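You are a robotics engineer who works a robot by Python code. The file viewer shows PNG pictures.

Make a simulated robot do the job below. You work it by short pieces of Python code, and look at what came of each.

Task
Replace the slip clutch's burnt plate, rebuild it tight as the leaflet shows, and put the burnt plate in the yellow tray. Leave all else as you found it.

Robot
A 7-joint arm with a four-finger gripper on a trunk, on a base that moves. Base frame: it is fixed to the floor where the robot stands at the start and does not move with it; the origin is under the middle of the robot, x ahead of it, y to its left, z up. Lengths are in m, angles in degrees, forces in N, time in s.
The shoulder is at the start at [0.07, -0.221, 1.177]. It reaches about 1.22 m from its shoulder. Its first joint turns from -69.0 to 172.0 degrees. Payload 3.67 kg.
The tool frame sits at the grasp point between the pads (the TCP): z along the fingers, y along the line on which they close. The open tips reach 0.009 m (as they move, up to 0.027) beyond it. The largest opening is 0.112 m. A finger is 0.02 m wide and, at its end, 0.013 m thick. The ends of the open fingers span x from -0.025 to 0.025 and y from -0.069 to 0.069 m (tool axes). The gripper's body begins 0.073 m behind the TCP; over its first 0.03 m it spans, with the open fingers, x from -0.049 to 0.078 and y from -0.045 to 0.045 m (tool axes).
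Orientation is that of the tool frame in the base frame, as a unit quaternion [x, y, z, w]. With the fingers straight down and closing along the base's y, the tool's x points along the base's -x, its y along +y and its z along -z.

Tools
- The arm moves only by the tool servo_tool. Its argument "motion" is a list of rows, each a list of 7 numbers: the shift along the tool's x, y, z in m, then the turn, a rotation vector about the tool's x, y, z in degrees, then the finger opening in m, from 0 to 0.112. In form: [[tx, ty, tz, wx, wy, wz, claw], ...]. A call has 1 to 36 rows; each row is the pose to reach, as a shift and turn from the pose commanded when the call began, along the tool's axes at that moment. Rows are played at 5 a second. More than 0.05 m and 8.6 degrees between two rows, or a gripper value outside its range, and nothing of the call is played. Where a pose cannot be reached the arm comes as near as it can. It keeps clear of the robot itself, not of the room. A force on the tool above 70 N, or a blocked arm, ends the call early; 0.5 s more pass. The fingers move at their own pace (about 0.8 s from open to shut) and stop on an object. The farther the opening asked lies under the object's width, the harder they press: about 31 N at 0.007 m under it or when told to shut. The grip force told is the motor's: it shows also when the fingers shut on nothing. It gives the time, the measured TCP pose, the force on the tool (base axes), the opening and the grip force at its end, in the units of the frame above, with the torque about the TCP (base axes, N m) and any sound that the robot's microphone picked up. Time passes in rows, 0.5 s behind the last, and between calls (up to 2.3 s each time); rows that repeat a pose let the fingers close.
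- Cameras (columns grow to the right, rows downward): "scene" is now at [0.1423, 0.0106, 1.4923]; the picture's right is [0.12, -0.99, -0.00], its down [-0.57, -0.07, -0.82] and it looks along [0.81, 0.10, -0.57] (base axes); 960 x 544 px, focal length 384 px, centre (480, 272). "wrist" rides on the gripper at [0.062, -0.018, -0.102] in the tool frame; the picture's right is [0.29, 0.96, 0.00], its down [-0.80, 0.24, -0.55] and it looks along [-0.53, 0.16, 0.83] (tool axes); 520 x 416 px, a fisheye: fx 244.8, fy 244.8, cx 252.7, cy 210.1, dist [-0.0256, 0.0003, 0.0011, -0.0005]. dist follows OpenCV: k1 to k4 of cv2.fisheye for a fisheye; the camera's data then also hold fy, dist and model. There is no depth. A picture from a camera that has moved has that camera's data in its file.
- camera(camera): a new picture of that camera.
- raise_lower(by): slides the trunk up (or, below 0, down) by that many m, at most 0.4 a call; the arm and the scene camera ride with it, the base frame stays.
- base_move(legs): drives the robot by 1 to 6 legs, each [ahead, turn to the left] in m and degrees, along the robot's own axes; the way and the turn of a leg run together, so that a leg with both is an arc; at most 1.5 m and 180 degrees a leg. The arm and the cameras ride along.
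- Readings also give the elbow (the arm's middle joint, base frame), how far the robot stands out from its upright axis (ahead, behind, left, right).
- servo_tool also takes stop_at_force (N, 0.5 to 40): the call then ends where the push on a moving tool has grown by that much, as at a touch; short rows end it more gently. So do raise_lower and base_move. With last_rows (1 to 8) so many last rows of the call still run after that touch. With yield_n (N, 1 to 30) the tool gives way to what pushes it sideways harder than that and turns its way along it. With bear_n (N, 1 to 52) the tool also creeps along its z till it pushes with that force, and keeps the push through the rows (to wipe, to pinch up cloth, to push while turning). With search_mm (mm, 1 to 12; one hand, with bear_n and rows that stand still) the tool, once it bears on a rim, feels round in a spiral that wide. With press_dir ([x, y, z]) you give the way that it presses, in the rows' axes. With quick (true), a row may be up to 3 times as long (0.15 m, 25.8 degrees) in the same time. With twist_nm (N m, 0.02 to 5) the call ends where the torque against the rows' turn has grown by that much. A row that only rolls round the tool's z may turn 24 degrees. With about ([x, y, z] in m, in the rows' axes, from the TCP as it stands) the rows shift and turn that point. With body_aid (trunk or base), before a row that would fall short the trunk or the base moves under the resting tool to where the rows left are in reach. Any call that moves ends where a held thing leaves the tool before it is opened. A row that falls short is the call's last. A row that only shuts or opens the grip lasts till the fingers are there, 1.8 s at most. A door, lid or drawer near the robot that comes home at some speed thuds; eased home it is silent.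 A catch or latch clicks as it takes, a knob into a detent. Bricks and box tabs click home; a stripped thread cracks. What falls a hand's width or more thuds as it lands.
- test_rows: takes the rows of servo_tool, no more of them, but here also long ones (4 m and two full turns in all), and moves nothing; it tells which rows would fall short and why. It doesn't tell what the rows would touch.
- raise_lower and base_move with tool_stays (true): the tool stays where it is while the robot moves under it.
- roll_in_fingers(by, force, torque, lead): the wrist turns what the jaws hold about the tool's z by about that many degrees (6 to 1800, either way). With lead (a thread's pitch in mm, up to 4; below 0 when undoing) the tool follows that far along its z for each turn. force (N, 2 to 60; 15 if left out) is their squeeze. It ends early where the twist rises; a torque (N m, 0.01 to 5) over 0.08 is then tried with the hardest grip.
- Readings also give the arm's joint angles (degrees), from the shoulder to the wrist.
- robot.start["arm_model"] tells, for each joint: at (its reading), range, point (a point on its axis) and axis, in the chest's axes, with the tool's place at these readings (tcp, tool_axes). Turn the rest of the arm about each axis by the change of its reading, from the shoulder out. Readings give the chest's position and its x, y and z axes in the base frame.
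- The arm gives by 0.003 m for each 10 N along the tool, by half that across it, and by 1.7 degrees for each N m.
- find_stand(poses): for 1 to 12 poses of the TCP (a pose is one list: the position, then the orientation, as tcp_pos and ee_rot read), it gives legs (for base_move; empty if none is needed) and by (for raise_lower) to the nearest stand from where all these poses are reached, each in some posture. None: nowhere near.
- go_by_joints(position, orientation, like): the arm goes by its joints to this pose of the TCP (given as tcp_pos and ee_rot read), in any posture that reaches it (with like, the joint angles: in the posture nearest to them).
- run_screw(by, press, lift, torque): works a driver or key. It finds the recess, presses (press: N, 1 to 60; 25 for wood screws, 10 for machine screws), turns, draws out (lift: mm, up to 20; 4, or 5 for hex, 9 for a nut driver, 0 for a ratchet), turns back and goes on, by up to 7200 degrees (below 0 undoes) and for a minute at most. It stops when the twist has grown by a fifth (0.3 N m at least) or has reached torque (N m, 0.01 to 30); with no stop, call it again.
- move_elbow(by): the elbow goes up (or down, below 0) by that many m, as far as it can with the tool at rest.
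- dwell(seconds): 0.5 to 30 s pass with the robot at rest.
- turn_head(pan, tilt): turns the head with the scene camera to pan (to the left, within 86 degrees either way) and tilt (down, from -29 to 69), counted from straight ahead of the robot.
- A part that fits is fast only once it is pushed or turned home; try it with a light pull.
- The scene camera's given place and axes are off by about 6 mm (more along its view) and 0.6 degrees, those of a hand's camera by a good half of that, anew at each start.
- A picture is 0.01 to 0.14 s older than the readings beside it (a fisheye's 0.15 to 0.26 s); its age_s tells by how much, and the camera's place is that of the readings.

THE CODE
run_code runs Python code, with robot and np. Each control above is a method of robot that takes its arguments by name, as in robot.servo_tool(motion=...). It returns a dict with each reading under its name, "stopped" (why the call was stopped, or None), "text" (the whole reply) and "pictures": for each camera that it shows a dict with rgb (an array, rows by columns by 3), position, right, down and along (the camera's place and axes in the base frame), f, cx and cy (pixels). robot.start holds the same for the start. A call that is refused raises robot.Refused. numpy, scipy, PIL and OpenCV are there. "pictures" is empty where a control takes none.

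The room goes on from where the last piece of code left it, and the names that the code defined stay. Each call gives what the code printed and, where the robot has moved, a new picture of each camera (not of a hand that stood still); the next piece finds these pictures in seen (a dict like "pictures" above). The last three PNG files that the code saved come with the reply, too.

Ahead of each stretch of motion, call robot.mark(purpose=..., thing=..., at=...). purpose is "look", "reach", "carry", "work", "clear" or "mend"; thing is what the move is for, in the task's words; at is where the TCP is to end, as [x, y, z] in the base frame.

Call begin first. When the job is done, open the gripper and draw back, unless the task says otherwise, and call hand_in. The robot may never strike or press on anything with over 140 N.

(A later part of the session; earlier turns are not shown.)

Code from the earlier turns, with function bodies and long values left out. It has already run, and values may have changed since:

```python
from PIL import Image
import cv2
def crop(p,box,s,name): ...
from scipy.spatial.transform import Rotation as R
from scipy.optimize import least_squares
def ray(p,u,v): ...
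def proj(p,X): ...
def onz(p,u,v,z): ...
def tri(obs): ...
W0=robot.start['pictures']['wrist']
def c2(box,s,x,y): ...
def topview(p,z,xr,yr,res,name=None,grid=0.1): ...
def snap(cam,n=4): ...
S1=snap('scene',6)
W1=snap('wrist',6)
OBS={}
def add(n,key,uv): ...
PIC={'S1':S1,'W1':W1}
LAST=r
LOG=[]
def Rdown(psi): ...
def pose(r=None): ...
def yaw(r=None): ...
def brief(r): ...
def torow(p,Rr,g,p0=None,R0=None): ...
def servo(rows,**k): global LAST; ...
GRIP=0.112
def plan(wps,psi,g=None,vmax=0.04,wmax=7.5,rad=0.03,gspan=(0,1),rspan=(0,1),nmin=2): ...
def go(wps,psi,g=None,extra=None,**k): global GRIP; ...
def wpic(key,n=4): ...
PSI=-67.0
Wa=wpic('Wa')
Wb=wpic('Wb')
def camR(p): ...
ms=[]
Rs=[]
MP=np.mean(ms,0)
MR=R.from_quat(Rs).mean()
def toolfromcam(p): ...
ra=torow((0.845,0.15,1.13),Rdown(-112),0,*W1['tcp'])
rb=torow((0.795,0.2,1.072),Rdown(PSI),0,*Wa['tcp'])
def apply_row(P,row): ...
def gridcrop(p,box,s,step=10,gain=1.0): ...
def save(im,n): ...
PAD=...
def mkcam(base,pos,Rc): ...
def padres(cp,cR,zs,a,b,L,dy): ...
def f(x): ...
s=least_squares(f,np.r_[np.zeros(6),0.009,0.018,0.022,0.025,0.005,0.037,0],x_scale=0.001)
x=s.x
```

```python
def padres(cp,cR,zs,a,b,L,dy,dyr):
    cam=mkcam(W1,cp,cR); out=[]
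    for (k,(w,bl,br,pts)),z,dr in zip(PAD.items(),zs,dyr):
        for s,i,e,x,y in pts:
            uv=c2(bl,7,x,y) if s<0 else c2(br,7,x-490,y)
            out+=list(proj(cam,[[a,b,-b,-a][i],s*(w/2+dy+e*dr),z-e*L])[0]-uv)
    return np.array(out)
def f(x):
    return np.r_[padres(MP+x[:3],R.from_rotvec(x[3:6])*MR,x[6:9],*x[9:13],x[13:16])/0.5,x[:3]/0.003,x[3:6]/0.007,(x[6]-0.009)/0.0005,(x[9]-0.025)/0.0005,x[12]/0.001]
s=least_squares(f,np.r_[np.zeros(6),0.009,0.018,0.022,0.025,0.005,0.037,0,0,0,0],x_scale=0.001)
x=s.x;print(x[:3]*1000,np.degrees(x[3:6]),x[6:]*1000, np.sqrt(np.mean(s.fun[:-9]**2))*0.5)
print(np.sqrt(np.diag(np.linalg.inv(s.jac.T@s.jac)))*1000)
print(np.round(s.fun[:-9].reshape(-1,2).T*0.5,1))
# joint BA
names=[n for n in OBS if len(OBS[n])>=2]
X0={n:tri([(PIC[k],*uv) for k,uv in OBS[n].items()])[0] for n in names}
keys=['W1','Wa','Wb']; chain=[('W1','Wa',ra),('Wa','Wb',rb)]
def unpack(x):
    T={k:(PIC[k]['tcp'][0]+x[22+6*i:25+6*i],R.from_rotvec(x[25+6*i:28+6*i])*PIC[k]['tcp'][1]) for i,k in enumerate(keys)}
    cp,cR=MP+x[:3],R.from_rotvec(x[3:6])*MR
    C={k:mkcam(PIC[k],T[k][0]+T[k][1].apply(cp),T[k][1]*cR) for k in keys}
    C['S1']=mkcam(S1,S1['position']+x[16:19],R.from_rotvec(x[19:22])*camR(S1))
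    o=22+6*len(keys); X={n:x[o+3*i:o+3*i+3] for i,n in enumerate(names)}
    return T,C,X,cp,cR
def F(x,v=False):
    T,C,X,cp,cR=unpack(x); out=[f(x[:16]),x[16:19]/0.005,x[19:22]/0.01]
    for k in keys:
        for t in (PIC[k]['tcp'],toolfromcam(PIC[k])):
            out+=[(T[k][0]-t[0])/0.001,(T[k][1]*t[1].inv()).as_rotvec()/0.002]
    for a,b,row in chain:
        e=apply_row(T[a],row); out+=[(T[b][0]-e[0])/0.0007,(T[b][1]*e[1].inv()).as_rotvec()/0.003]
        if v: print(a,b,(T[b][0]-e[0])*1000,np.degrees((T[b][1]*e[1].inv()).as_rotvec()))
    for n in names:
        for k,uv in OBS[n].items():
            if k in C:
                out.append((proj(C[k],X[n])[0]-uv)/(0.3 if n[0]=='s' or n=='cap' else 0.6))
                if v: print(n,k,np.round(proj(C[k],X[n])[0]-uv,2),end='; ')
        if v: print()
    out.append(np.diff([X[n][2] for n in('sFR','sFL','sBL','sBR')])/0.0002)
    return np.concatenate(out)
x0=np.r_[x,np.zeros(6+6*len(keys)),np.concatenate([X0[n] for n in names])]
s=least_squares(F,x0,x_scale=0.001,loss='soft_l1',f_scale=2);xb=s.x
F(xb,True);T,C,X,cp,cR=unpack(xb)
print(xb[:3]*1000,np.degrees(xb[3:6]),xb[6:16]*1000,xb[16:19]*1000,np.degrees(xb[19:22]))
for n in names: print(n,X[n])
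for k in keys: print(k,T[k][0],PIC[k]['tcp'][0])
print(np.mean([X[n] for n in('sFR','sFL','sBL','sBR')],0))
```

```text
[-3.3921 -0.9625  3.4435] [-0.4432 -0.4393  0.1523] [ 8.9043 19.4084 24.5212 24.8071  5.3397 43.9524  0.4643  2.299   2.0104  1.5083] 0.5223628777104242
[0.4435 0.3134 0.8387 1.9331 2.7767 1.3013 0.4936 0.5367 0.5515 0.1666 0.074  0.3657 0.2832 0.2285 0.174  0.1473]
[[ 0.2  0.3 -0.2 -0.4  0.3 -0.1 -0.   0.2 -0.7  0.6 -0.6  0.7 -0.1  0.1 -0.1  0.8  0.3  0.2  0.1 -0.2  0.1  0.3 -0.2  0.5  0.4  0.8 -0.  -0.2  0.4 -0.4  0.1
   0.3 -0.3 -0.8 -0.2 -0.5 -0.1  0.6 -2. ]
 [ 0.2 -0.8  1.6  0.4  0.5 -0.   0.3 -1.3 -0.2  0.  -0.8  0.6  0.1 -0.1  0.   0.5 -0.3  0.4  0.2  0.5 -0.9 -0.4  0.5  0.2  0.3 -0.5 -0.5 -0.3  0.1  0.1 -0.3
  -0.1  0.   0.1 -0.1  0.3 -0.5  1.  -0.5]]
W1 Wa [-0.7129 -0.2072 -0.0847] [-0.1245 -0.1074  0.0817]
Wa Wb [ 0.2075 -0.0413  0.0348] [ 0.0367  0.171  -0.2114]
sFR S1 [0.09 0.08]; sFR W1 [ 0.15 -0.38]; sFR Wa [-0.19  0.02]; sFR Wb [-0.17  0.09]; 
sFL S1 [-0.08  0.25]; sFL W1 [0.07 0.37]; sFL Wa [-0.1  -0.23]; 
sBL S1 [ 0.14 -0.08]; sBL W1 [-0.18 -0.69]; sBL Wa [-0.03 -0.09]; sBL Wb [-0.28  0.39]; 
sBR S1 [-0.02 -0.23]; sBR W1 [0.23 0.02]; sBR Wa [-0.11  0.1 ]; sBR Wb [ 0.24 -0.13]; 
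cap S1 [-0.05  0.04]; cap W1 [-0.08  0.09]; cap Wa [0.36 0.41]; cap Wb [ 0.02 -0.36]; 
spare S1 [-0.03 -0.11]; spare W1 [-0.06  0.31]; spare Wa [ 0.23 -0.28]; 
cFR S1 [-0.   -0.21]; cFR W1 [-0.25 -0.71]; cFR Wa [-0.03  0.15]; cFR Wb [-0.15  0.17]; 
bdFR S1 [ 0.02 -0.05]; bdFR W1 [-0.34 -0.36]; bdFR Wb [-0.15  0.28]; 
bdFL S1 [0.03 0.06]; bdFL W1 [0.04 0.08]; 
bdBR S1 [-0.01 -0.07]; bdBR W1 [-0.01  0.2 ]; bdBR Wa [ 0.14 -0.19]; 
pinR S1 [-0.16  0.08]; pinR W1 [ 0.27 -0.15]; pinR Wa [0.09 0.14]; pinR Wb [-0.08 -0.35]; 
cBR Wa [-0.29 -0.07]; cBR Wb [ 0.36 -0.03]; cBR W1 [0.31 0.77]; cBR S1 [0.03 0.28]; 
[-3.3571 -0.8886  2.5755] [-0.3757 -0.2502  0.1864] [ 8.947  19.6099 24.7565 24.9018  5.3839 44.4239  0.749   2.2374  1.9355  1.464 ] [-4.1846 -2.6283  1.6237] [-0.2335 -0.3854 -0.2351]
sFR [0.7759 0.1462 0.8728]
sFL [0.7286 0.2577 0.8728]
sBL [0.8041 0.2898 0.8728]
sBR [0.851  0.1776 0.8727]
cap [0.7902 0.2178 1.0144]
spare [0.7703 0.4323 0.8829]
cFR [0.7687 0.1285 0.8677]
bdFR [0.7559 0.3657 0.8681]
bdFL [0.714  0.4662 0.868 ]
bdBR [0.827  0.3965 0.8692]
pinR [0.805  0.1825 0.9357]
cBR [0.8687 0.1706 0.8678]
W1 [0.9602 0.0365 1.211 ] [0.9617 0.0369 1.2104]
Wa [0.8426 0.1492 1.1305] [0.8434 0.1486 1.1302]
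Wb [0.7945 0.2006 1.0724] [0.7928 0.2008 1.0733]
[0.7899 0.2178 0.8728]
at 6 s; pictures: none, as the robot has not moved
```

```python
from scipy.ndimage import map_coordinates, gaussian_filter
AX=np.array([0.7900,0.2178]); CP,CR=cp,cR
def samp(img,uv):
    return np.stack([map_coordinates(img[...,c],[uv[...,1],uv[...,0]],order=1,mode='nearest') for c in range(3)],-1)
def circ(c,r,z,ph): return np.c_[c[0]+r*np.cos(ph),c[1]+r*np.sin(ph),np.full(len(ph),z)]
def unwrap(cam,r,zr,phs,res=0.0001,c=None):
    c=AX if c is None else c
    zs=np.arange(zr[1],zr[0],-res); img=cam['rgb']
    uv=np.array([proj(cam,circ(c,r,z,np.radians(phs))) for z in zs]).astype(np.float32)
    im=cv2.remap(img,uv[...,0],uv[...,1],cv2.INTER_CUBIC)
    im=np.clip(255*(im/255.)**0.75,0,255).astype(np.uint8)
    for z in np.arange(np.ceil(zr[0]/0.005)*0.005,zr[1],0.005):
        y=int(round((zr[1]-z)/res)); cv2.line(im,(0,y),(12,y),(0,255,255),1); cv2.putText(im,'%.3f'%z,(14,y+4),0,0.4,(0,255,255),1)
    return im
def overlay(cam,box,s,circles=(),pts=(),gain=1.2,lines=()):
    im=gridcrop(cam,box,s,0,gain)
    tp=lambda uv:((uv-np.array(box[:2])+0.5)*s)
    for cc in circles:
        r,z=cc[:2]; c=cc[2] if len(cc)>2 else AX
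        q=tp(proj(cam,circ(c,r,z,np.linspace(0,2*np.pi,72,endpoint=False))))
        for a in q: cv2.circle(im,(int(a[0]),int(a[1])),1,(0,255,255),-1)
    for P in pts:
        a=tp(proj(cam,P))[0]; cv2.drawMarker(im,(int(a[0]),int(a[1])),(255,0,255),0,10,1)
    for Ln in lines:
        q=tp(proj(cam,Ln)); cv2.polylines(im,[q.astype(np.int32)],False,(255,255,0),1)
    return im
rs=np.arange(0.005,0.056,0.0002); zs=np.arange(1.02,0.865,-0.0002)
maps=[]
for k in ['S1','W1','Wa','Wb']:
    cam=C[k]; img=gaussian_filter(np.sqrt(cam['rgb'].astype(float)/255),(0.5,0.5,0))
    d=cam['position'][:2]-AX; ph=np.arctan2(d[1],d[0])+np.radians(np.linspace(-85,85,41))
    RR,ZZ,PH=np.meshgrid(rs,zs,ph)
    def S(dr):
        P=np.stack([AX[0]+(RR+dr)*np.cos(PH),AX[1]+(RR+dr)*np.sin(PH),ZZ],-1)
        return samp(img,proj(cam,P.reshape(-1,3)).reshape(*RR.shape,2))
    g=np.linalg.norm((S(0.0004)-S(-0.0004)).mean(2),axis=-1); maps.append(g/np.percentile(g,99.5))
M=np.stack([maps[0],maps[1],(maps[2]+maps[3])/2],-1)
im=np.clip(M*255,0,255).astype(np.uint8); im=cv2.resize(im,None,fx=1.6,fy=1.6)
tot=cv2.resize(np.clip(np.prod(np.array(maps)+0.1,0)**0.5*255,0,255).astype(np.uint8),None,fx=1.6,fy=1.6); tot=np.dstack([tot]*3)
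for I in(im,tot):
    for z in np.arange(0.87,1.02,0.01):
        y=int((1.02-z)/0.0002*1.6); cv2.line(I,(0,y),(10,y),(255,255,255),1);cv2.putText(I,'%.2f'%z,(12,y+4),0,0.4,(255,255,255),1)
    for r_ in np.arange(0.01,0.056,0.005):
        x_=int((r_-0.005)/0.0002*1.6); cv2.line(I,(x_,0),(x_,10),(255,255,255),1);cv2.putText(I,'%d'%round(r_*1000),(x_-6,22),0,0.4,(255,255,255),1)
save(np.hstack([im,tot]),'a.png')
save(np.hstack([unwrap(C['S1'],0.029,(0.885,0.955),np.linspace(120,270,600)),unwrap(C['W1'],0.029,(0.885,0.955),np.linspace(-130,20,600))]),'b.png')
```

```text
at 6 s; pictures: a.png, b.png
```

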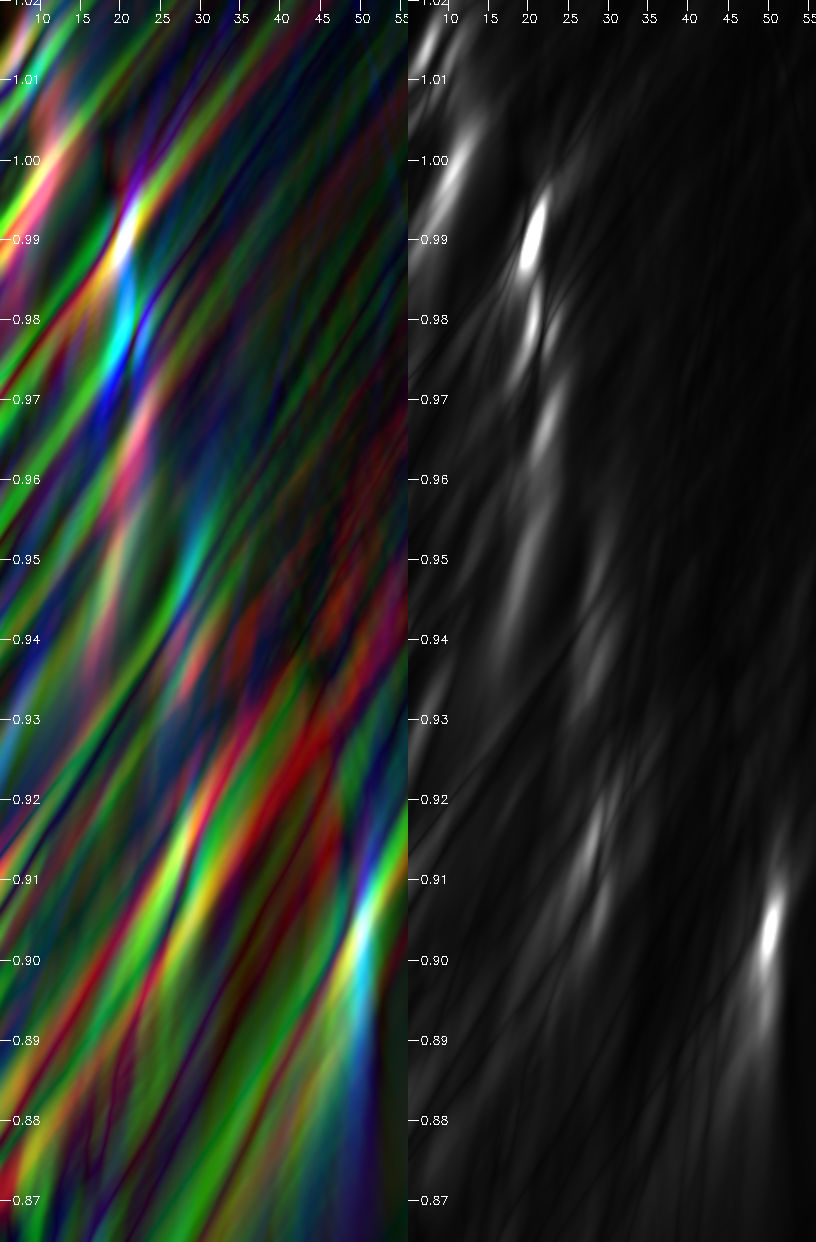

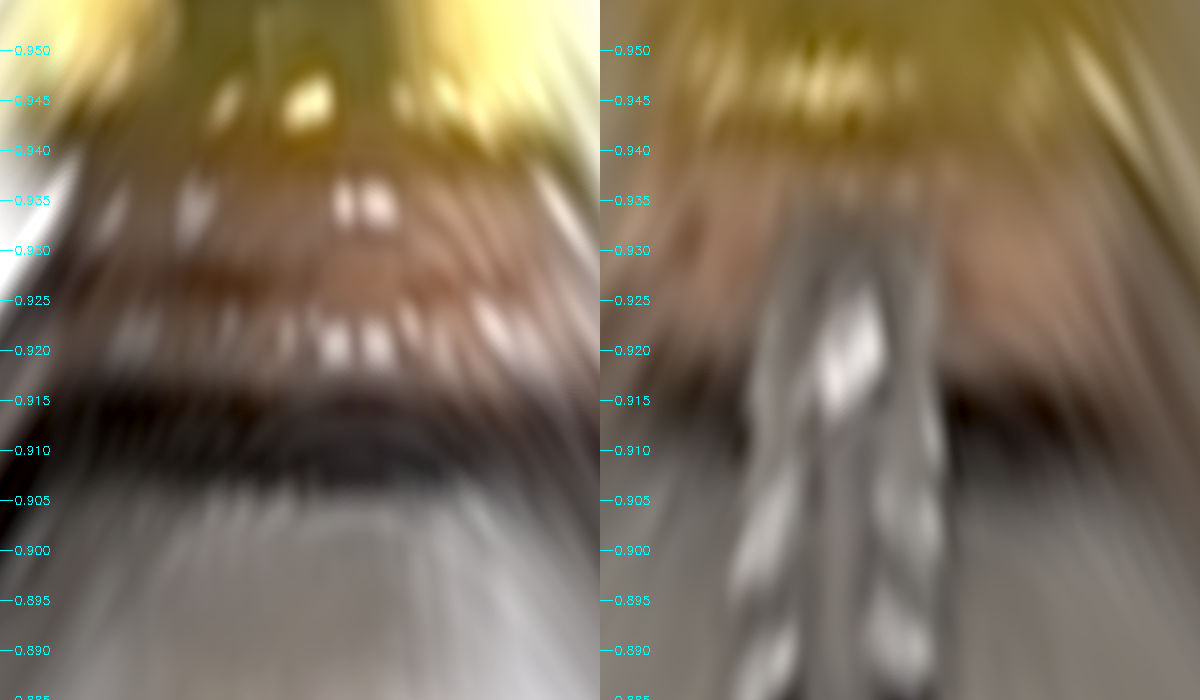

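```python
U=np.array([np.cos(np.radians(22.9)),np.sin(np.radians(22.9))]); V=np.array([-U[1],U[0]])
def uv2xy(u,v): return AX+np.multiply.outer(u,U)+np.multiply.outer(v,V)   # table coordinates about the clutch axis
RES=0.0007; UR=(-0.125,0.33); VR=(-0.335,0.42)
gu=np.arange(UR[1],UR[0],-RES); gv=np.arange(VR[1],VR[0],-RES); GV,GU=np.meshgrid(gv,gu)
GXY=uv2xy(GU,GV)
def ortho(cam,z):
    uv=proj(cam,np.c_[GXY.reshape(-1,2),np.full(GU.size,z)]).astype(np.float32).reshape(*GU.shape,2)
    im=cv2.remap(cam['rgb'],uv[...,0],uv[...,1],cv2.INTER_CUBIC)
    f=im.astype(np.float32)+1; fb=cv2.GaussianBlur(f,(0,0),1.0)
    rg=fb[...,0]/fb[...,1]; gb=fb[...,1]/fb[...,2]
    m=(rg>1.08)&(rg<1.42)&(gb>1.12)&(gb<1.85)&(fb[...,0]>35)&(uv[...,0]>3)&(uv[...,0]<516)&(uv[...,1]>3)&(uv[...,1]<300)&(np.hypot(uv[...,0]-253,uv[...,1]-210)<255)
    m&=~((abs(GU)<0.06)&(abs(GV)<0.08))&~((abs(GU-0.065)<0.055)&(abs(GV-0.205)<0.07))&~((GU>0.15)&(GV>-0.02))
    m=cv2.erode(cv2.morphologyEx(m.astype(np.uint8),cv2.MORPH_CLOSE,np.ones((3,3))),np.ones((7,7))).astype(np.float32)
    g=np.log(f.mean(-1))
    nb=lambda s:cv2.GaussianBlur(g*m,(0,0),s)/(cv2.GaussianBlur(m,(0,0),s)+1e-6)
    return im,((nb(1.3)-nb(7))*m).astype(np.float32),m
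def match(h,m,H,Mk,half=20,srch=9,step=22,thr=0.6):
    out=[]
    for i in range(half+srch,h.shape[0]-half-srch,step):
        for j in range(half+srch,h.shape[1]-half-srch,step):
            if m[i-half:i+half+1,j-half:j+half+1].mean()<0.9 or Mk[i-half:i+half+1,j-half:j+half+1].mean()<0.9: continue
            c=cv2.matchTemplate(H[i-half-srch:i+half+srch+1,j-half-srch:j+half+srch+1],h[i-half:i+half+1,j-half:j+half+1],cv2.TM_CCOEFF_NORMED)
            a,b=np.unravel_index(c.argmax(),c.shape)
            if c[a,b]<thr or min(a,b)==0 or max(a,b)==2*srch: continue
            da=0.5*(c[a-1,b]-c[a+1,b])/(c[a-1,b]-2*c[a,b]+c[a+1,b]); db=0.5*(c[a,b-1]-c[a,b+1])/(c[a,b-1]-2*c[a,b]+c[a,b+1])
            out.append((i,j,i+a+da-srch,j+b+db-srch,c[a,b]))
    return np.array(out).reshape(-1,5)
def ij2X(i,j,z): return np.c_[uv2xy(UR[1]-i*RES,VR[1]-j*RES),np.full(len(i),z)]
for z in (0.858,0.861,0.864):
    oa=ortho(C['Wa'],z);ob=ortho(C['Wb'],z);o1=ortho(C['W1'],z)
    for n,o in (('b',ob),('1',o1)):
        mm=match(o[1],o[2],oa[1],oa[2]); d=(mm[:,2:4]-mm[:,:2])*RES*1000
        print(z,n,len(mm),np.median(d,0),d.std(0),mm[:,4].mean())
save(np.vstack([oa[0],ob[0]]),'a.png'); save(np.clip(np.vstack([oa[1],ob[1]])*1500+128,0,255).astype(np.uint8),'b.png')
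```

```text
0.858 b 95 [ 0.1409 -0.6409] [0.2335 0.313 ] 0.9411905646324158
0.858 1 249 [0.8189 0.5501] [1.1884 1.5476] 0.9368987993064176
0.861 b 95 [ 0.4007 -0.018 ] [0.3211 0.3386] 0.9409202694892883
0.861 1 247 [ 1.1169 -0.1981] [1.1125 1.2767] 0.938262049968426
0.864 b 96 [0.5974 0.5083] [0.4431 0.3731] 0.9389293640851974
0.864 1 247 [ 1.3984 -0.9878] [1.0494 1.0266] 0.9377273005029934
at 6 s; pictures: a.png, b.png
```

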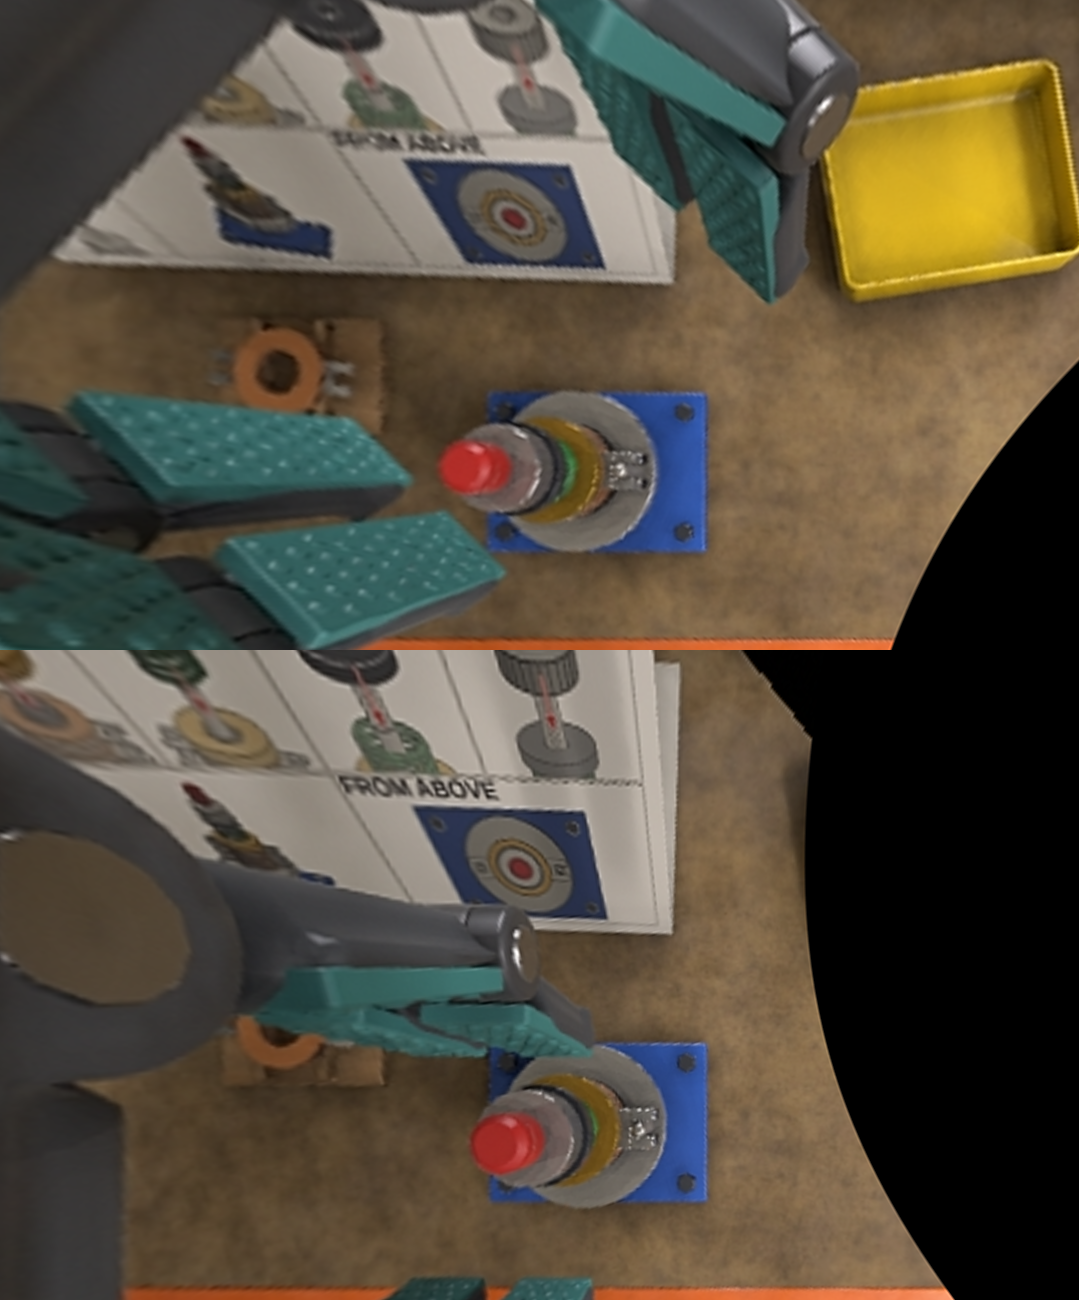

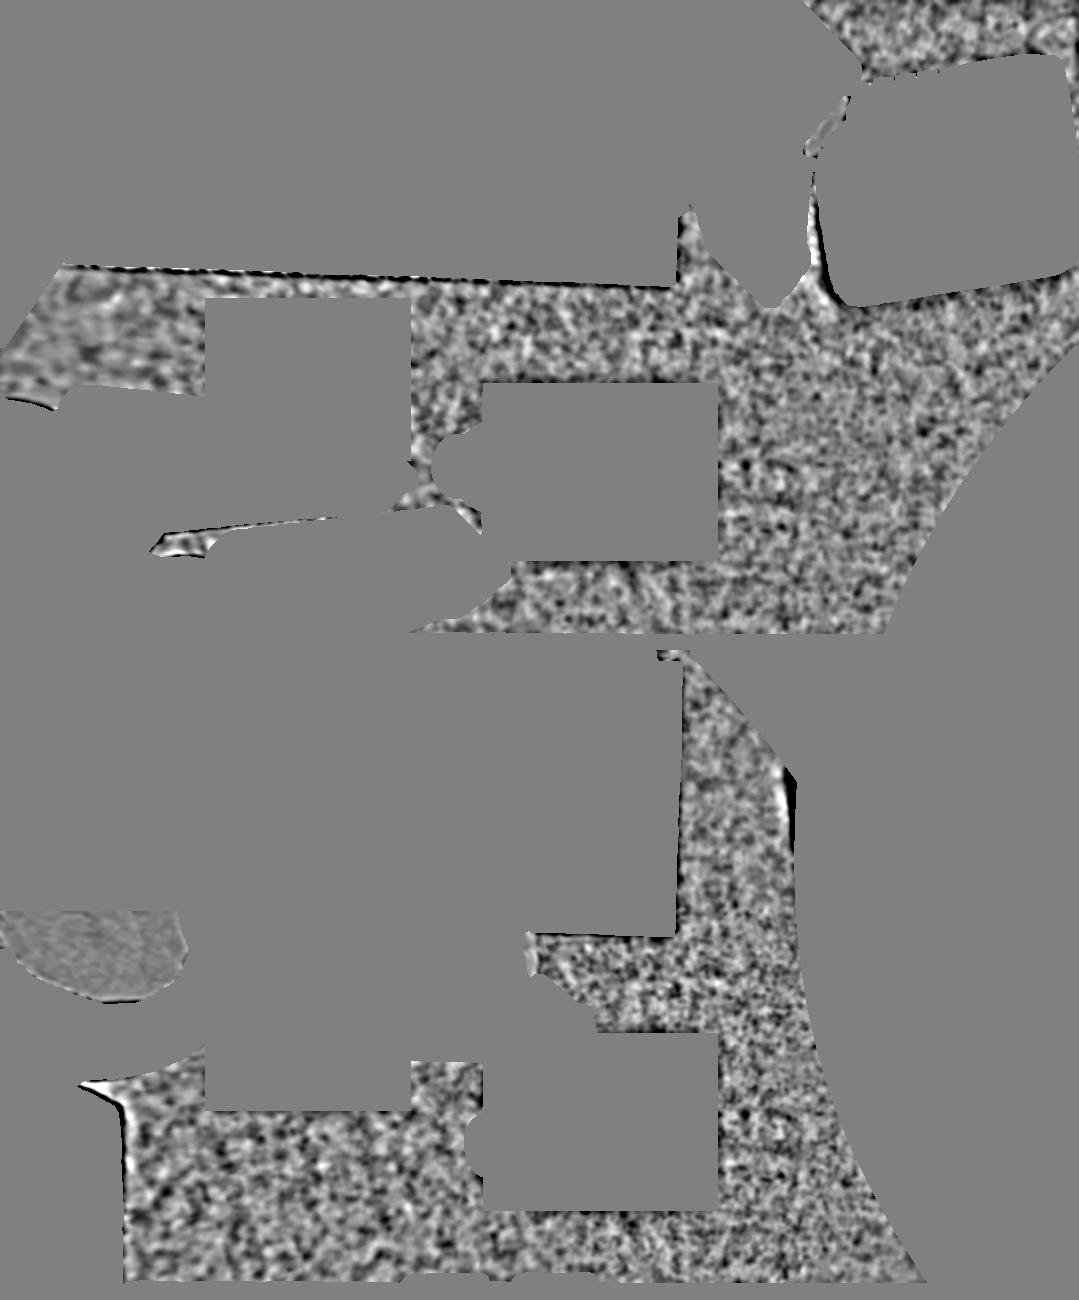

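```python
CMD=T['Wb']; CHAIN=[('W1','Wa',None),('Wa','Wb',None)]; SEG=0
def readpose(r=None):
    r=r or LAST
    return np.array(r['tcp_pos']),R.from_quat(r['ee_rot'])
def pose(r=None): return CMD if r is None else readpose(r)
def servo(rows,**k):
    global LAST,CMD,SEG,GRIP
    r=robot.servo_tool(motion=rows,**k); LAST=r; LOG.append({a:b for a,b in r.items() if a!='pictures'}); brief(r)
    if r['stopped'] or any(a in k for a in('bear_n','yield_n')):
        CMD=readpose(r); SEG+=1
    else:
        CMD=apply_row(CMD,rows[-1]); print('   cmd',CMD[0],'read-cmd mm',np.round((readpose(r)[0]-CMD[0])*1000,1))
        GRIP=rows[-1][6]
    return r
def wpic(key,n=4):
    p=snap('wrist',n); p['tcp']=readpose(); p['cmd']=CMD; p['seg']=SEG; p['w']=LAST['grip_width']; PIC[key]=p; return p
go([(0.790,0.2178,1.05),(0.790,0.2178,1.026)],PSI,0.040,vmax=0.02,rad=0.02)
Wc=wpic('Wc'); save(gridcrop(Wc,(170,20,350,260),5,0,1.2),'a.png')
```

```text
t 7.6 pos [0.7885, 0.2189, 1.0272] yaw -66.84 zax [0.28 0.22] F [1.0, 0.9, 0.0] T [0.02, -0.01, 0.0] w 0.0403 ff 0.1 stop None
   > joints allow a turn about the tool's z of: [100.0, -160.0]
   cmd [0.79   0.2178 1.026 ] read-cmd mm [-1.5  1.1  1.2]
at 8 s; pictures: scene, wrist, a.png
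```

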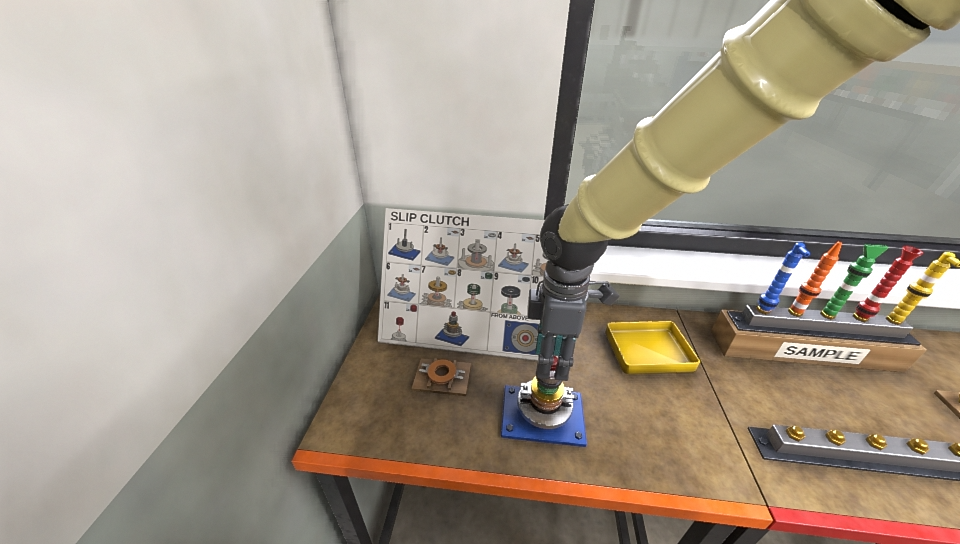

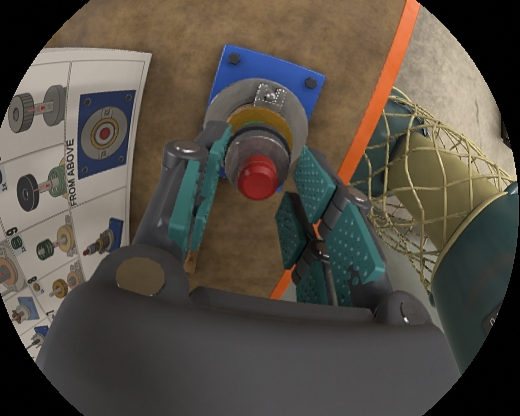

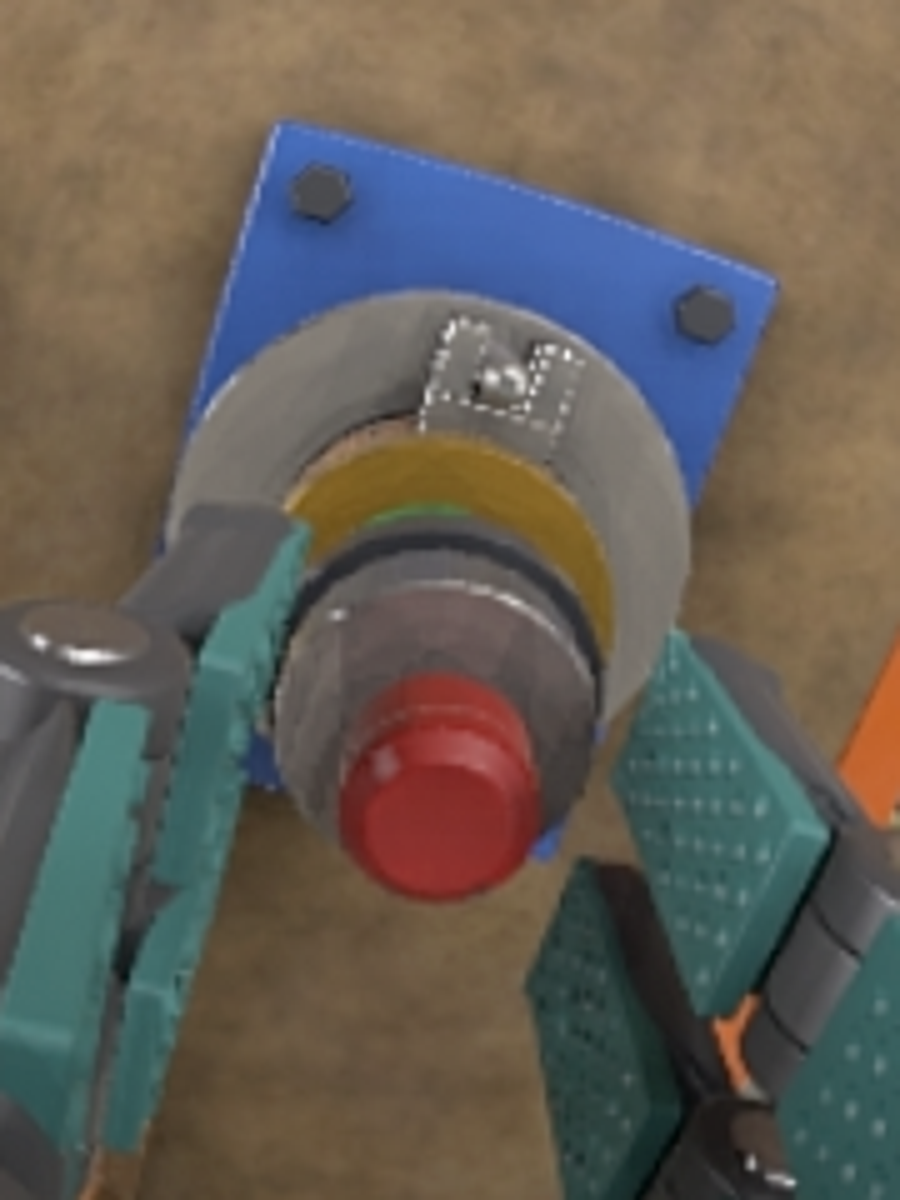

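```python
for n,uv in [('sFR',(704,314)),('sBR',(320,193)),('cap',(438,822)),('cFR',(778,282)),('pinR',(500,385)),('cBR',(279,123))]:
    add(n,'Wc',c2((170,20),5,*uv))
PADS=[]  # (w, [(side,i,end,u,v)])
for k,(w,bl,br,pts) in PAD.items():
    PADS.append((w,[(s,i,e,*(c2(bl,7,x,y) if s<0 else c2(br,7,x-490,y))) for s,i,e,x,y in pts]))
PADS.append((0.040,[(s,i,e,*c2((170,20),5,x,y)) for s,i,e,x,y in [(-1,0,0,312,525),(1,0,0,670,630),(1,1,0,612,778),(1,2,0,577,858),(1,3,0,527,990),(1,0,1,795,830),(1,1,1,702,1010),(-1,0,1,250,675),(-1,1,1,190,885),(-1,3,1,135,1150)]]))
def rays(p,uv):
    uv=np.asarray(uv,float); x,y=(uv[:,0]-p['cx'])/p['f'],(uv[:,1]-p['cy'])/p.get('fy',p['f'])
    if p.get('model')=='fisheye':
        td=np.hypot(x,y); th=td.copy(); k=p['dist']
        for i in range(8): th=td/(1+k[0]*th**2+k[1]*th**4+k[2]*th**6+k[3]*th**8)
        s=np.sin(th)/td; d=np.c_[x*s,y*s,np.cos(th)]
    else: d=np.c_[x,y,np.ones(len(x))]
    return d@np.array([p['right'],p['down'],p['along']])
def onzs(p,uv,z):
    d=rays(p,uv); return p['position']+d*((z-p['position'][2])/d[:,2])[:,None]
ZT=0.861
C['Wc']=mkcam(Wc,CMD[0]+CMD[1].apply(CP),CMD[1]*CR)
def texpairs(keys):
    O={k:ortho(C[k],ZT) for k in keys}; TP=[]
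    for i,a in enumerate(keys):
        for b in keys[i+1:]:
            mm=match(O[a][1],O[a][2],O[b][1],O[b][2],step=30,thr=0.8)
            if len(mm): TP.append((a,b,proj(C[a],ij2X(mm[:,0],mm[:,1],ZT)),proj(C[b],ij2X(mm[:,2],mm[:,3],ZT))))
    return TP
keys=['W1','Wa','Wb','Wc']; TP=texpairs(keys); print([(a,b,len(u)) for a,b,u,v in TP])
rc=torow((0.790,0.2178,1.026),Rdown(PSI),0,*T['Wb']); chain=[('W1','Wa',ra),('Wa','Wb',rb),('Wb','Wc',rc)]
INTR0={k:W1[k] for k in('f','fy','cx','cy','dist')}
def BA(keys,chain,TP,free_intr=True,verbose=True,extra=None):
    global T,C,X,CP,CR,ZT,INTR,PP
    names=[n for n in OBS if len([k for k in OBS[n] if k in keys+['S1']])>=2]; nP=len(PADS)
    Xi={n:tri([(C[k],*uv) for k,uv in OBS[n].items() if k in keys+['S1']])[0] for n in names}
    parts=dict(m=np.r_[CP-MP,(CR*MR.inv()).as_rotvec()],intr=np.zeros(4),sc=np.zeros(6),zt=[ZT],pad=[0.025,0.0054,0.044,0.0005],pz=[0.009,0.0196,0.0248]+[0.027]*(nP-3),pr=[0.002]*nP,T=np.zeros(6*len(keys)),X=np.concatenate([Xi[n] for n in names]))
    idx={};o=0
    for k,v in parts.items(): idx[k]=slice(o,o+len(v)); o+=len(v)
    x0=np.concatenate([np.array(v,float) for v in parts.values()])
    def un(x):
        P={k:x[s] for k,s in idx.items()}; i=P['intr']
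        intr=dict(f=INTR0['f']*(1+i[0]),fy=INTR0['fy']*(1+i[0]),cx=INTR0['cx']+i[1]*250,cy=INTR0['cy']+i[2]*250,dist=INTR0['dist']+np.array([i[3],0,0,0]))
        cp,cR=MP+P['m'][:3],R.from_rotvec(P['m'][3:])*MR
        T={k:(PIC[k]['tcp'][0]+P['T'][6*j:6*j+3],R.from_rotvec(P['T'][6*j+3:6*j+6])*PIC[k]['tcp'][1]) for j,k in enumerate(keys)}
        C={k:mkcam({**PIC[k],**intr},T[k][0]+T[k][1].apply(cp),T[k][1]*cR) for k in keys}
        C['S1']=mkcam(S1,S1['position']+P['sc'][:3],R.from_rotvec(P['sc'][3:])*camR(S1))
        return P,intr,cp,cR,T,C,{n:P['X'][3*j:3*j+3] for j,n in enumerate(names)}
    def F(x,v=False):
        P,intr,cp,cR,T,C,X=un(x); G={}
        a,b,L,dy=P['pad']; cam=mkcam({**W1,**intr},cp,cR); o=[]
        for (w,pts),z,dr in zip(PADS,P['pz'],P['pr']):
            q=np.array(pts); xs=np.array([a,b,-b,-a])[q[:,1].astype(int)]
            o.append((proj(cam,np.c_[xs,q[:,0]*(w/2+dy+q[:,2]*dr),z-q[:,2]*L])-q[:,3:]).ravel())
        G['pads']=np.concatenate(o)/0.6
        G['prior']=np.r_[P['m'][:3]/0.003,P['m'][3:]/0.007,(P['pz'][0]-0.009)/0.0005,(P['pz'][3]-0.027)/0.0005,(a-0.025)/0.0005,dy/0.001,P['sc'][:3]/0.005,P['sc'][3:]/0.01,P['intr']/(0.01 if free_intr else 1e-6)]
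        o=[]
        for k in keys:
            for t in (PIC[k]['tcp'],toolfromcam(PIC[k])): o+=[(T[k][0]-t[0])/0.001,(T[k][1]*t[1].inv()).as_rotvec()/0.0025]
        G['read']=np.concatenate(o); o=[]
        for a_,b_,row in chain:
            e=apply_row(T[a_],row); o+=[(T[b_][0]-e[0])/0.0006,(T[b_][1]*e[1].inv()).as_rotvec()/0.003]
            if v: print(a_,b_,np.round((T[b_][0]-e[0])*1000,2),np.round(np.degrees((T[b_][1]*e[1].inv()).as_rotvec()),2))
        G['chain']=np.concatenate(o); o=[]
        for n in names:
            for k,uv in OBS[n].items():
                if k in C: o.append((proj(C[k],X[n])[0]-uv)/(0.3 if n[0]=='s' else 0.6))
        G['pts']=np.concatenate(o); G['flat']=np.diff([X[n][2] for n in('sFR','sFL','sBL','sBR')])/0.0002
        G['tex']=np.concatenate([(proj(C[a_],onzs(C[b_],ub,P['zt'][0]))-ua).ravel()/0.25 for a_,b_,ua,ub in TP])
        if v: print({k:round(float(np.sqrt(np.mean(g**2))),2) for k,g in G.items()})
        return np.concatenate(list(G.values()))
    s=least_squares(F,x0,x_scale=0.001,loss='soft_l1',f_scale=2,max_nfev=30)
    F(s.x,True); PP,INTR,CP,CR,T,C2,X=un(s.x); C.update(C2); ZT=PP['zt'][0]
    sd=np.sqrt(np.diag(np.linalg.inv(s.jac.T@s.jac)))
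    for k in('m','intr','sc','zt','pad','pz','pr'): print(k,np.round(PP[k]*1000,2),'+-',np.round(sd[idx[k]]*1000,2))
    for n in names: print(n,X[n],end='; ')
    print()
    for k in keys: print(k,T[k][0],np.round(np.degrees(T[k][1].as_matrix()[:2,2]),2))
    print('axis',np.mean([X[n] for n in('sFR','sFL','sBL','sBR')],0))
BA(keys,chain,TP,False); BA(keys,chain,TP,True)
```

```text
[('W1', 'Wa', 131), ('W1', 'Wb', 116), ('W1', 'Wc', 72), ('Wa', 'Wb', 51), ('Wa', 'Wc', 38), ('Wb', 'Wc', 72)]
W1 Wa [-0.12  1.05 -2.28] [-0.41 -0.05  0.28]
Wa Wb [ 0.35 -1.    0.79] [ 0.16  0.17 -0.37]
Wb Wc [0.51 0.82 2.41] [ 0.2  -0.17  0.28]
{'pads': 0.98, 'prior': 0.49, 'read': 1.15, 'chain': 1.84, 'pts': 0.55, 'flat': 0.25, 'tex': 0.34}
m [-3.56 -0.5   2.65 -3.4  -4.05  3.26] +- [0.31 0.19 0.68 1.11 1.12 1.22]
intr [ 0.  0.  0. -0.] +- [0. 0. 0. 0.]
sc [-1.86 -3.07 -0.06 -3.98 -6.29 -2.46] +- [3.59 3.26 3.22 3.68 5.05 4.  ]
zt [859.46] +- [1.46]
pad [24.79  5.43 44.34  0.59] +- [0.14 0.08 0.29 0.2 ]
pz [ 8.88 19.49 24.6  27.04] +- [0.38 0.42 0.41 0.38]
pr [2.23 1.97 1.5  1.6 ] +- [0.24 0.21 0.16 0.18]
sFR [0.7768 0.1464 0.8724]; sFL [0.7296 0.2575 0.8724]; sBL [0.8049 0.2898 0.8723]; sBR [0.8518 0.178  0.8723]; cap [0.7905 0.2176 1.0143]; spare [0.771  0.4319 0.8821]; cFR [0.7695 0.1288 0.8673]; bdFR [0.7568 0.3657 0.8677]; bdFL [0.7147 0.4658 0.8676]; bdBR [0.8276 0.3962 0.8686]; pinR [0.8056 0.183  0.9352]; cBR [0.8692 0.171  0.8673]; 
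W1 [0.9588 0.0361 1.2122] [0.08 0.11]
Wa [0.8422 0.1504 1.1293] [ 0.25 -0.28]
Wb [0.7942 0.2007 1.0717] [-0.05  0.08]
Wc [0.7904 0.2187 1.0277] [0.33 0.21]
axis [0.7908 0.2179 0.8724]
W1 Wa [ 0.02  0.81 -2.26] [-0.31 -0.15  0.23]
Wa Wb [ 0.44 -0.72  0.64] [ 0.24  0.19 -0.39]
Wb Wc [0.25 0.88 2.18] [ 0.2  -0.19  0.28]
{'pads': 0.96, 'prior': 0.6, 'read': 0.98, 'chain': 1.73, 'pts': 0.55, 'flat': 0.25, 'tex': 0.28}
m [ -3.08  -1.01   1.9  -11.63  -1.97  -1.63] +- [0.39 0.23 0.75 1.73 1.7  1.41]
intr [ 5.61  6.7  -0.33 -2.92] +- [1.85 1.26 1.99 0.87]
sc [-2.31 -3.39  0.39 -3.78 -5.16 -1.39] +- [3.63 3.3  3.25 3.73 5.06 4.03]
zt [858.73] +- [1.43]
pad [24.87  5.45 44.44  0.69] +- [0.15 0.09 0.29 0.21]
pz [ 8.82 19.49 24.65 27.12] +- [0.38 0.42 0.42 0.39]
pr [2.4  2.04 1.55 1.61] +- [0.26 0.22 0.16 0.18]
sFR [0.776  0.1467 0.8719]; sFL [0.7285 0.2579 0.8719]; sBL [0.8038 0.2902 0.8718]; sBR [0.851  0.1784 0.8718]; cap [0.79   0.2179 1.0136]; spare [0.7699 0.4324 0.8816]; cFR [0.7687 0.1291 0.8667]; bdFR [0.7555 0.366  0.8673]; bdFL [0.7135 0.4663 0.8672]; bdBR [0.8265 0.3968 0.8681]; pinR [0.8049 0.1832 0.9347]; cBR [0.8684 0.1715 0.8667]; 
W1 [0.9591 0.0362 1.2121] [-0.11  0.01]
Wa [0.8423 0.1501 1.1295] [ 0.16 -0.27]
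Wb [0.7943 0.2006 1.0718] [-0.16  0.15]
Wc [0.7901 0.2187 1.0276] [0.23 0.29]
axis [0.7898 0.2183 0.8719]
at 8 s; pictures: none, as the robot has not moved
```

```python
def buildmap(keys):
    global HM,MM
    Hs=0;Ws=0
    for k in keys:
        im,h,m=ortho(C[k],ZT); d=np.linalg.norm(np.dstack([GXY,np.full(GU.shape,ZT)])-C[k]['position'],axis=-1)
        w=cv2.GaussianBlur(m,(0,0),3)*m*((C[k]['position'][2]-ZT)/d**2)**3
        Hs=Hs+h*w;Ws=Ws+w
    MM=(Ws>1e-3).astype(np.float32); HM=(Hs/(Ws+1e-9)).astype(np.float32)
buildmap(keys)
AX=np.array([0.7899,0.2181])
def tyaw(Rt): m=Rt.as_matrix(); return np.degrees(np.arctan2(m[1,0],m[0,0]))
def xy2uv(p): d=np.array(p)[...,:2]-AX; return np.stack([d@U,d@V],-1)
def loc(key,show=True):
    p=PIC[key]; a=p['tcp'];b=toolfromcam(p); t0=((a[0]+b[0])/2,a[1]); t=t0
    mk=lambda t:mkcam({**p,**INTR},t[0]+t[1].apply(CP),t[1]*CR)
    for it in range(2):
        cam=mk(t); im,h,m=ortho(cam,ZT); mm=match(h,m,HM,MM,half=16,step=14,thr=0.72,srch=9 if it==0 else 4)
        uv=proj(cam,ij2X(mm[:,0],mm[:,1],ZT)); Xw=ij2X(mm[:,2],mm[:,3],ZT)
        g=lambda x:(t0[0]+x[:3],R.from_rotvec(x[3:])*t0[1])
        s=least_squares(lambda x:np.r_[(proj(mk(g(x)),Xw)-uv).ravel()/0.3,x[:3]/0.001,x[3:]/0.003],np.zeros(6),x_scale=0.001,loss='soft_l1')
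        t=g(s.x)
    T[key]=t; C[key]=mk(t); sd=np.sqrt(np.diag(np.linalg.inv(s.jac.T@s.jac)))
    if show: print(key,'n',len(mm),'res %.2f'%(np.median(abs(s.fun[:-6]))*0.3),'pos',t[0],'uv mm',np.round(xy2uv(t[0])*1000,1),'yaw %.2f'%tyaw(t[1]),'lean',np.round(np.degrees(t[1].as_matrix()[:2,2]),2),'sd',np.round(sd[:3]*1000,2),'true-cmd',np.round((t[0]-p.get('cmd',t)[0])*1000,1))
    return t
def look(key,n=3):
    wpic(key,n); return loc(key)
t=loc('Wc')
def grip(g,n=1):
    return servo([[0,0,0,0,0,0,g]]*n)
robot.mark(purpose="work",thing="red cap",at=[0.790,0.218,1.06])
grip(0.008)
look('Wd'); save(gridcrop(PIC['Wd'],(170,80,350,260),5,0,1.2),'a.png')
r=servo([[0,0,-z,0,0,0,0.008] for z in (0.004,0.008,0.012,0.017,0.023,0.03)],stop_at_force=20)
look('We'); save(gridcrop(PIC['We'],(170,80,350,260),5,0,1.2),'b.png')
```

```text
Wc n 423 res 0.02 pos [0.7902 0.2188 1.0276] uv mm [0.5 0.5] yaw -66.78 lean [0.22 0.28] sd [0.1  0.09 0.05] true-cmd [0.2 1.  1.6]
t 8.4 pos [0.7893, 0.2191, 1.0268] yaw -66.84 zax [0.03 0.25] F [-2.3, -0.8, 1.1] T [-0.01, 0.04, -0.01] w 0.0198 ff 30.3 stop None
   > mean force: [-1.32, -0.34, 0.1]
   > joints allow a turn about the tool's z of: [100.0, -160.0]
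   cmd [0.79   0.2178 1.026 ] read-cmd mm [-0.7  1.3  0.8]
Wd n 378 res 0.04 pos [0.7891 0.2188 1.0259] uv mm [-0.5  0.9] yaw -66.78 lean [0.18 0.29] sd [0.1  0.1  0.05] true-cmd [-0.9  1.  -0.1]
t 10.1 pos [0.789, 0.219, 1.0566] yaw -66.74 zax [0.09 0.35] F [-0.4, 0.6, 0.6] T [-0.02, 0.01, 0.01] w 0.0198 ff 30.4 stop None
   > joints allow a turn about the tool's z of: [100.0, -160.0]
   > heard: pop
   cmd [0.79   0.2178 1.056 ] read-cmd mm [-1.   1.2  0.6]
We n 441 res 0.04 pos [0.7901 0.2186 1.0541] uv mm [0.4 0.4] yaw -66.76 lean [0.27 0.34] sd [0.11 0.11 0.06] true-cmd [ 0.1  0.8 -1.9]
at 10 s; pictures: scene, wrist, a.png, b.png
```

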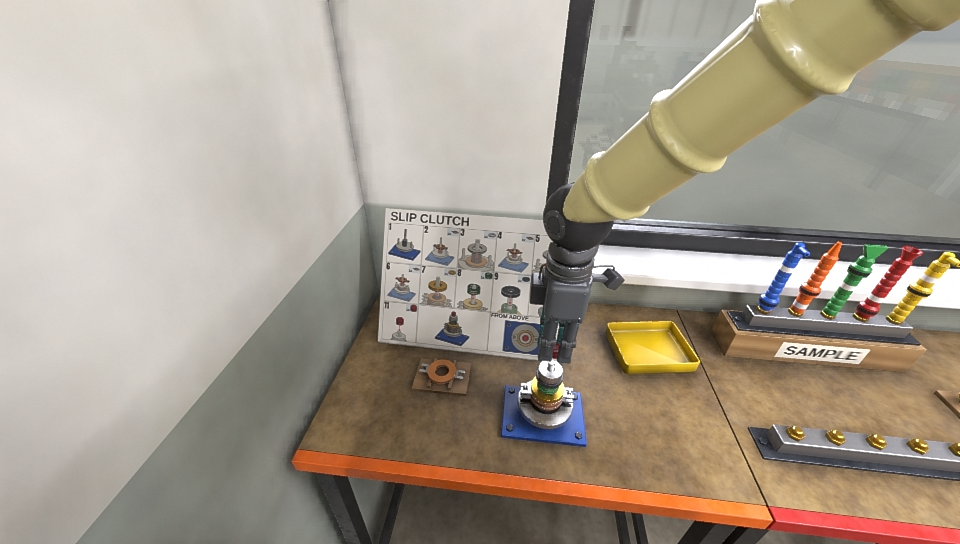

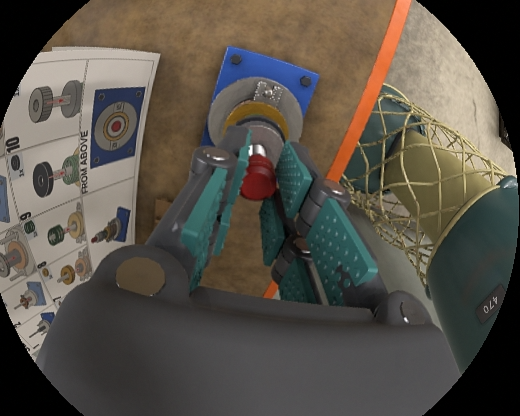

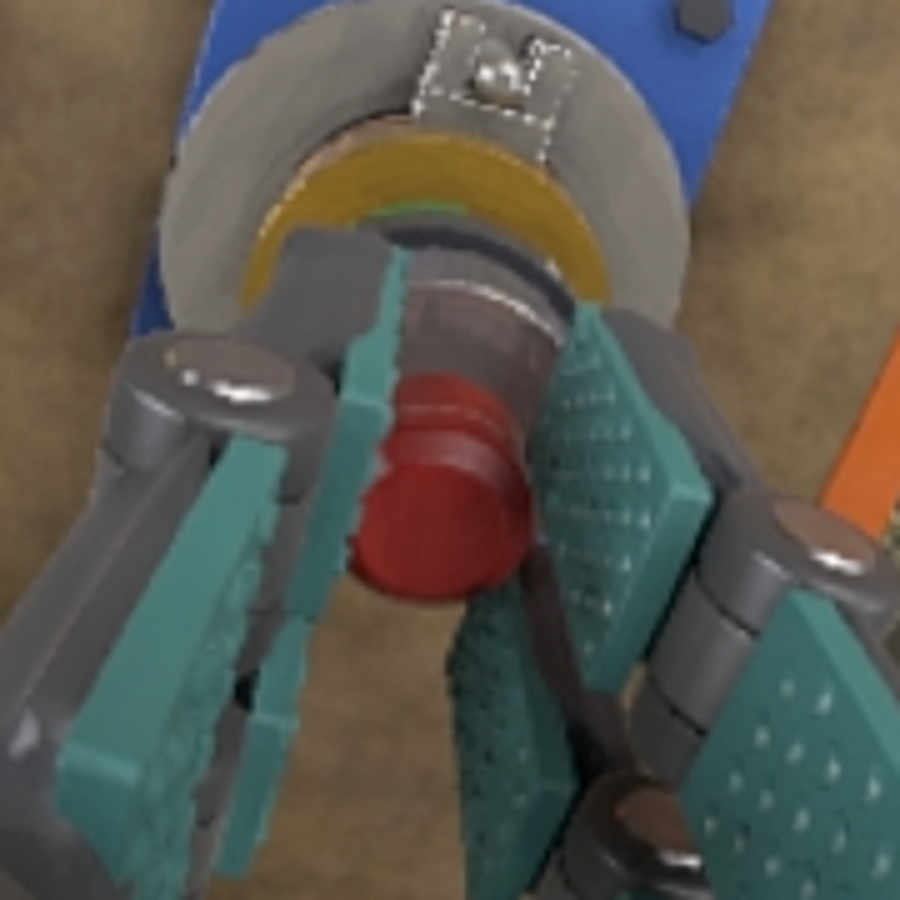

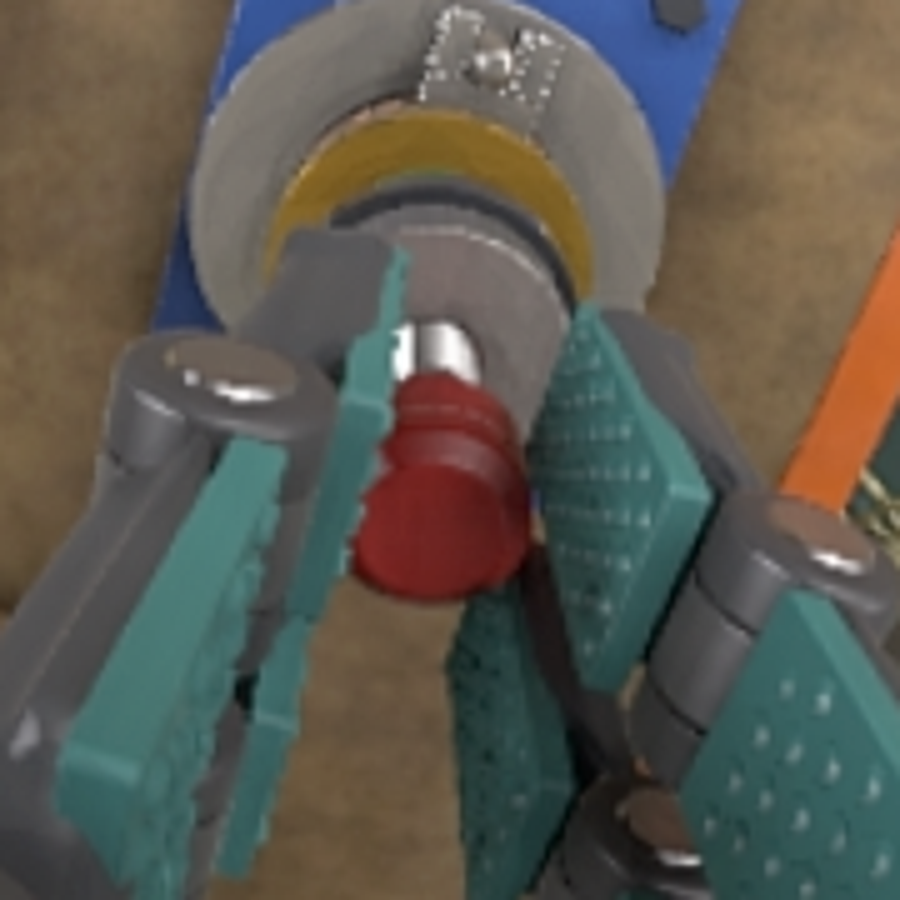

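```python
t=look('Wf'); print(PIC['Wf']['age_s'],PIC['We']['age_s'])
PIC['seen']={**seen['wrist'],'tcp':readpose(),'cmd':CMD}; t=loc('seen')
print(robot.camera(camera='wrist')['text'])
save(gridcrop(snap('scene'),(510,320,600,440),9,0,1.1),'a.png')
```

```text
Wf n 441 res 0.04 pos [0.79   0.2186 1.0541] uv mm [0.3 0.4] yaw -66.76 lean [0.28 0.35] sd [0.11 0.11 0.06] true-cmd [ 0.   0.8 -1.9]
0.188 0.188
seen n 441 res 0.04 pos [0.7901 0.2186 1.0541] uv mm [0.4 0.4] yaw -66.77 lean [0.28 0.34] sd [0.11 0.11 0.06] true-cmd [ 0.1  0.8 -1.9]
taken
at 10 s; pictures: a.png
```

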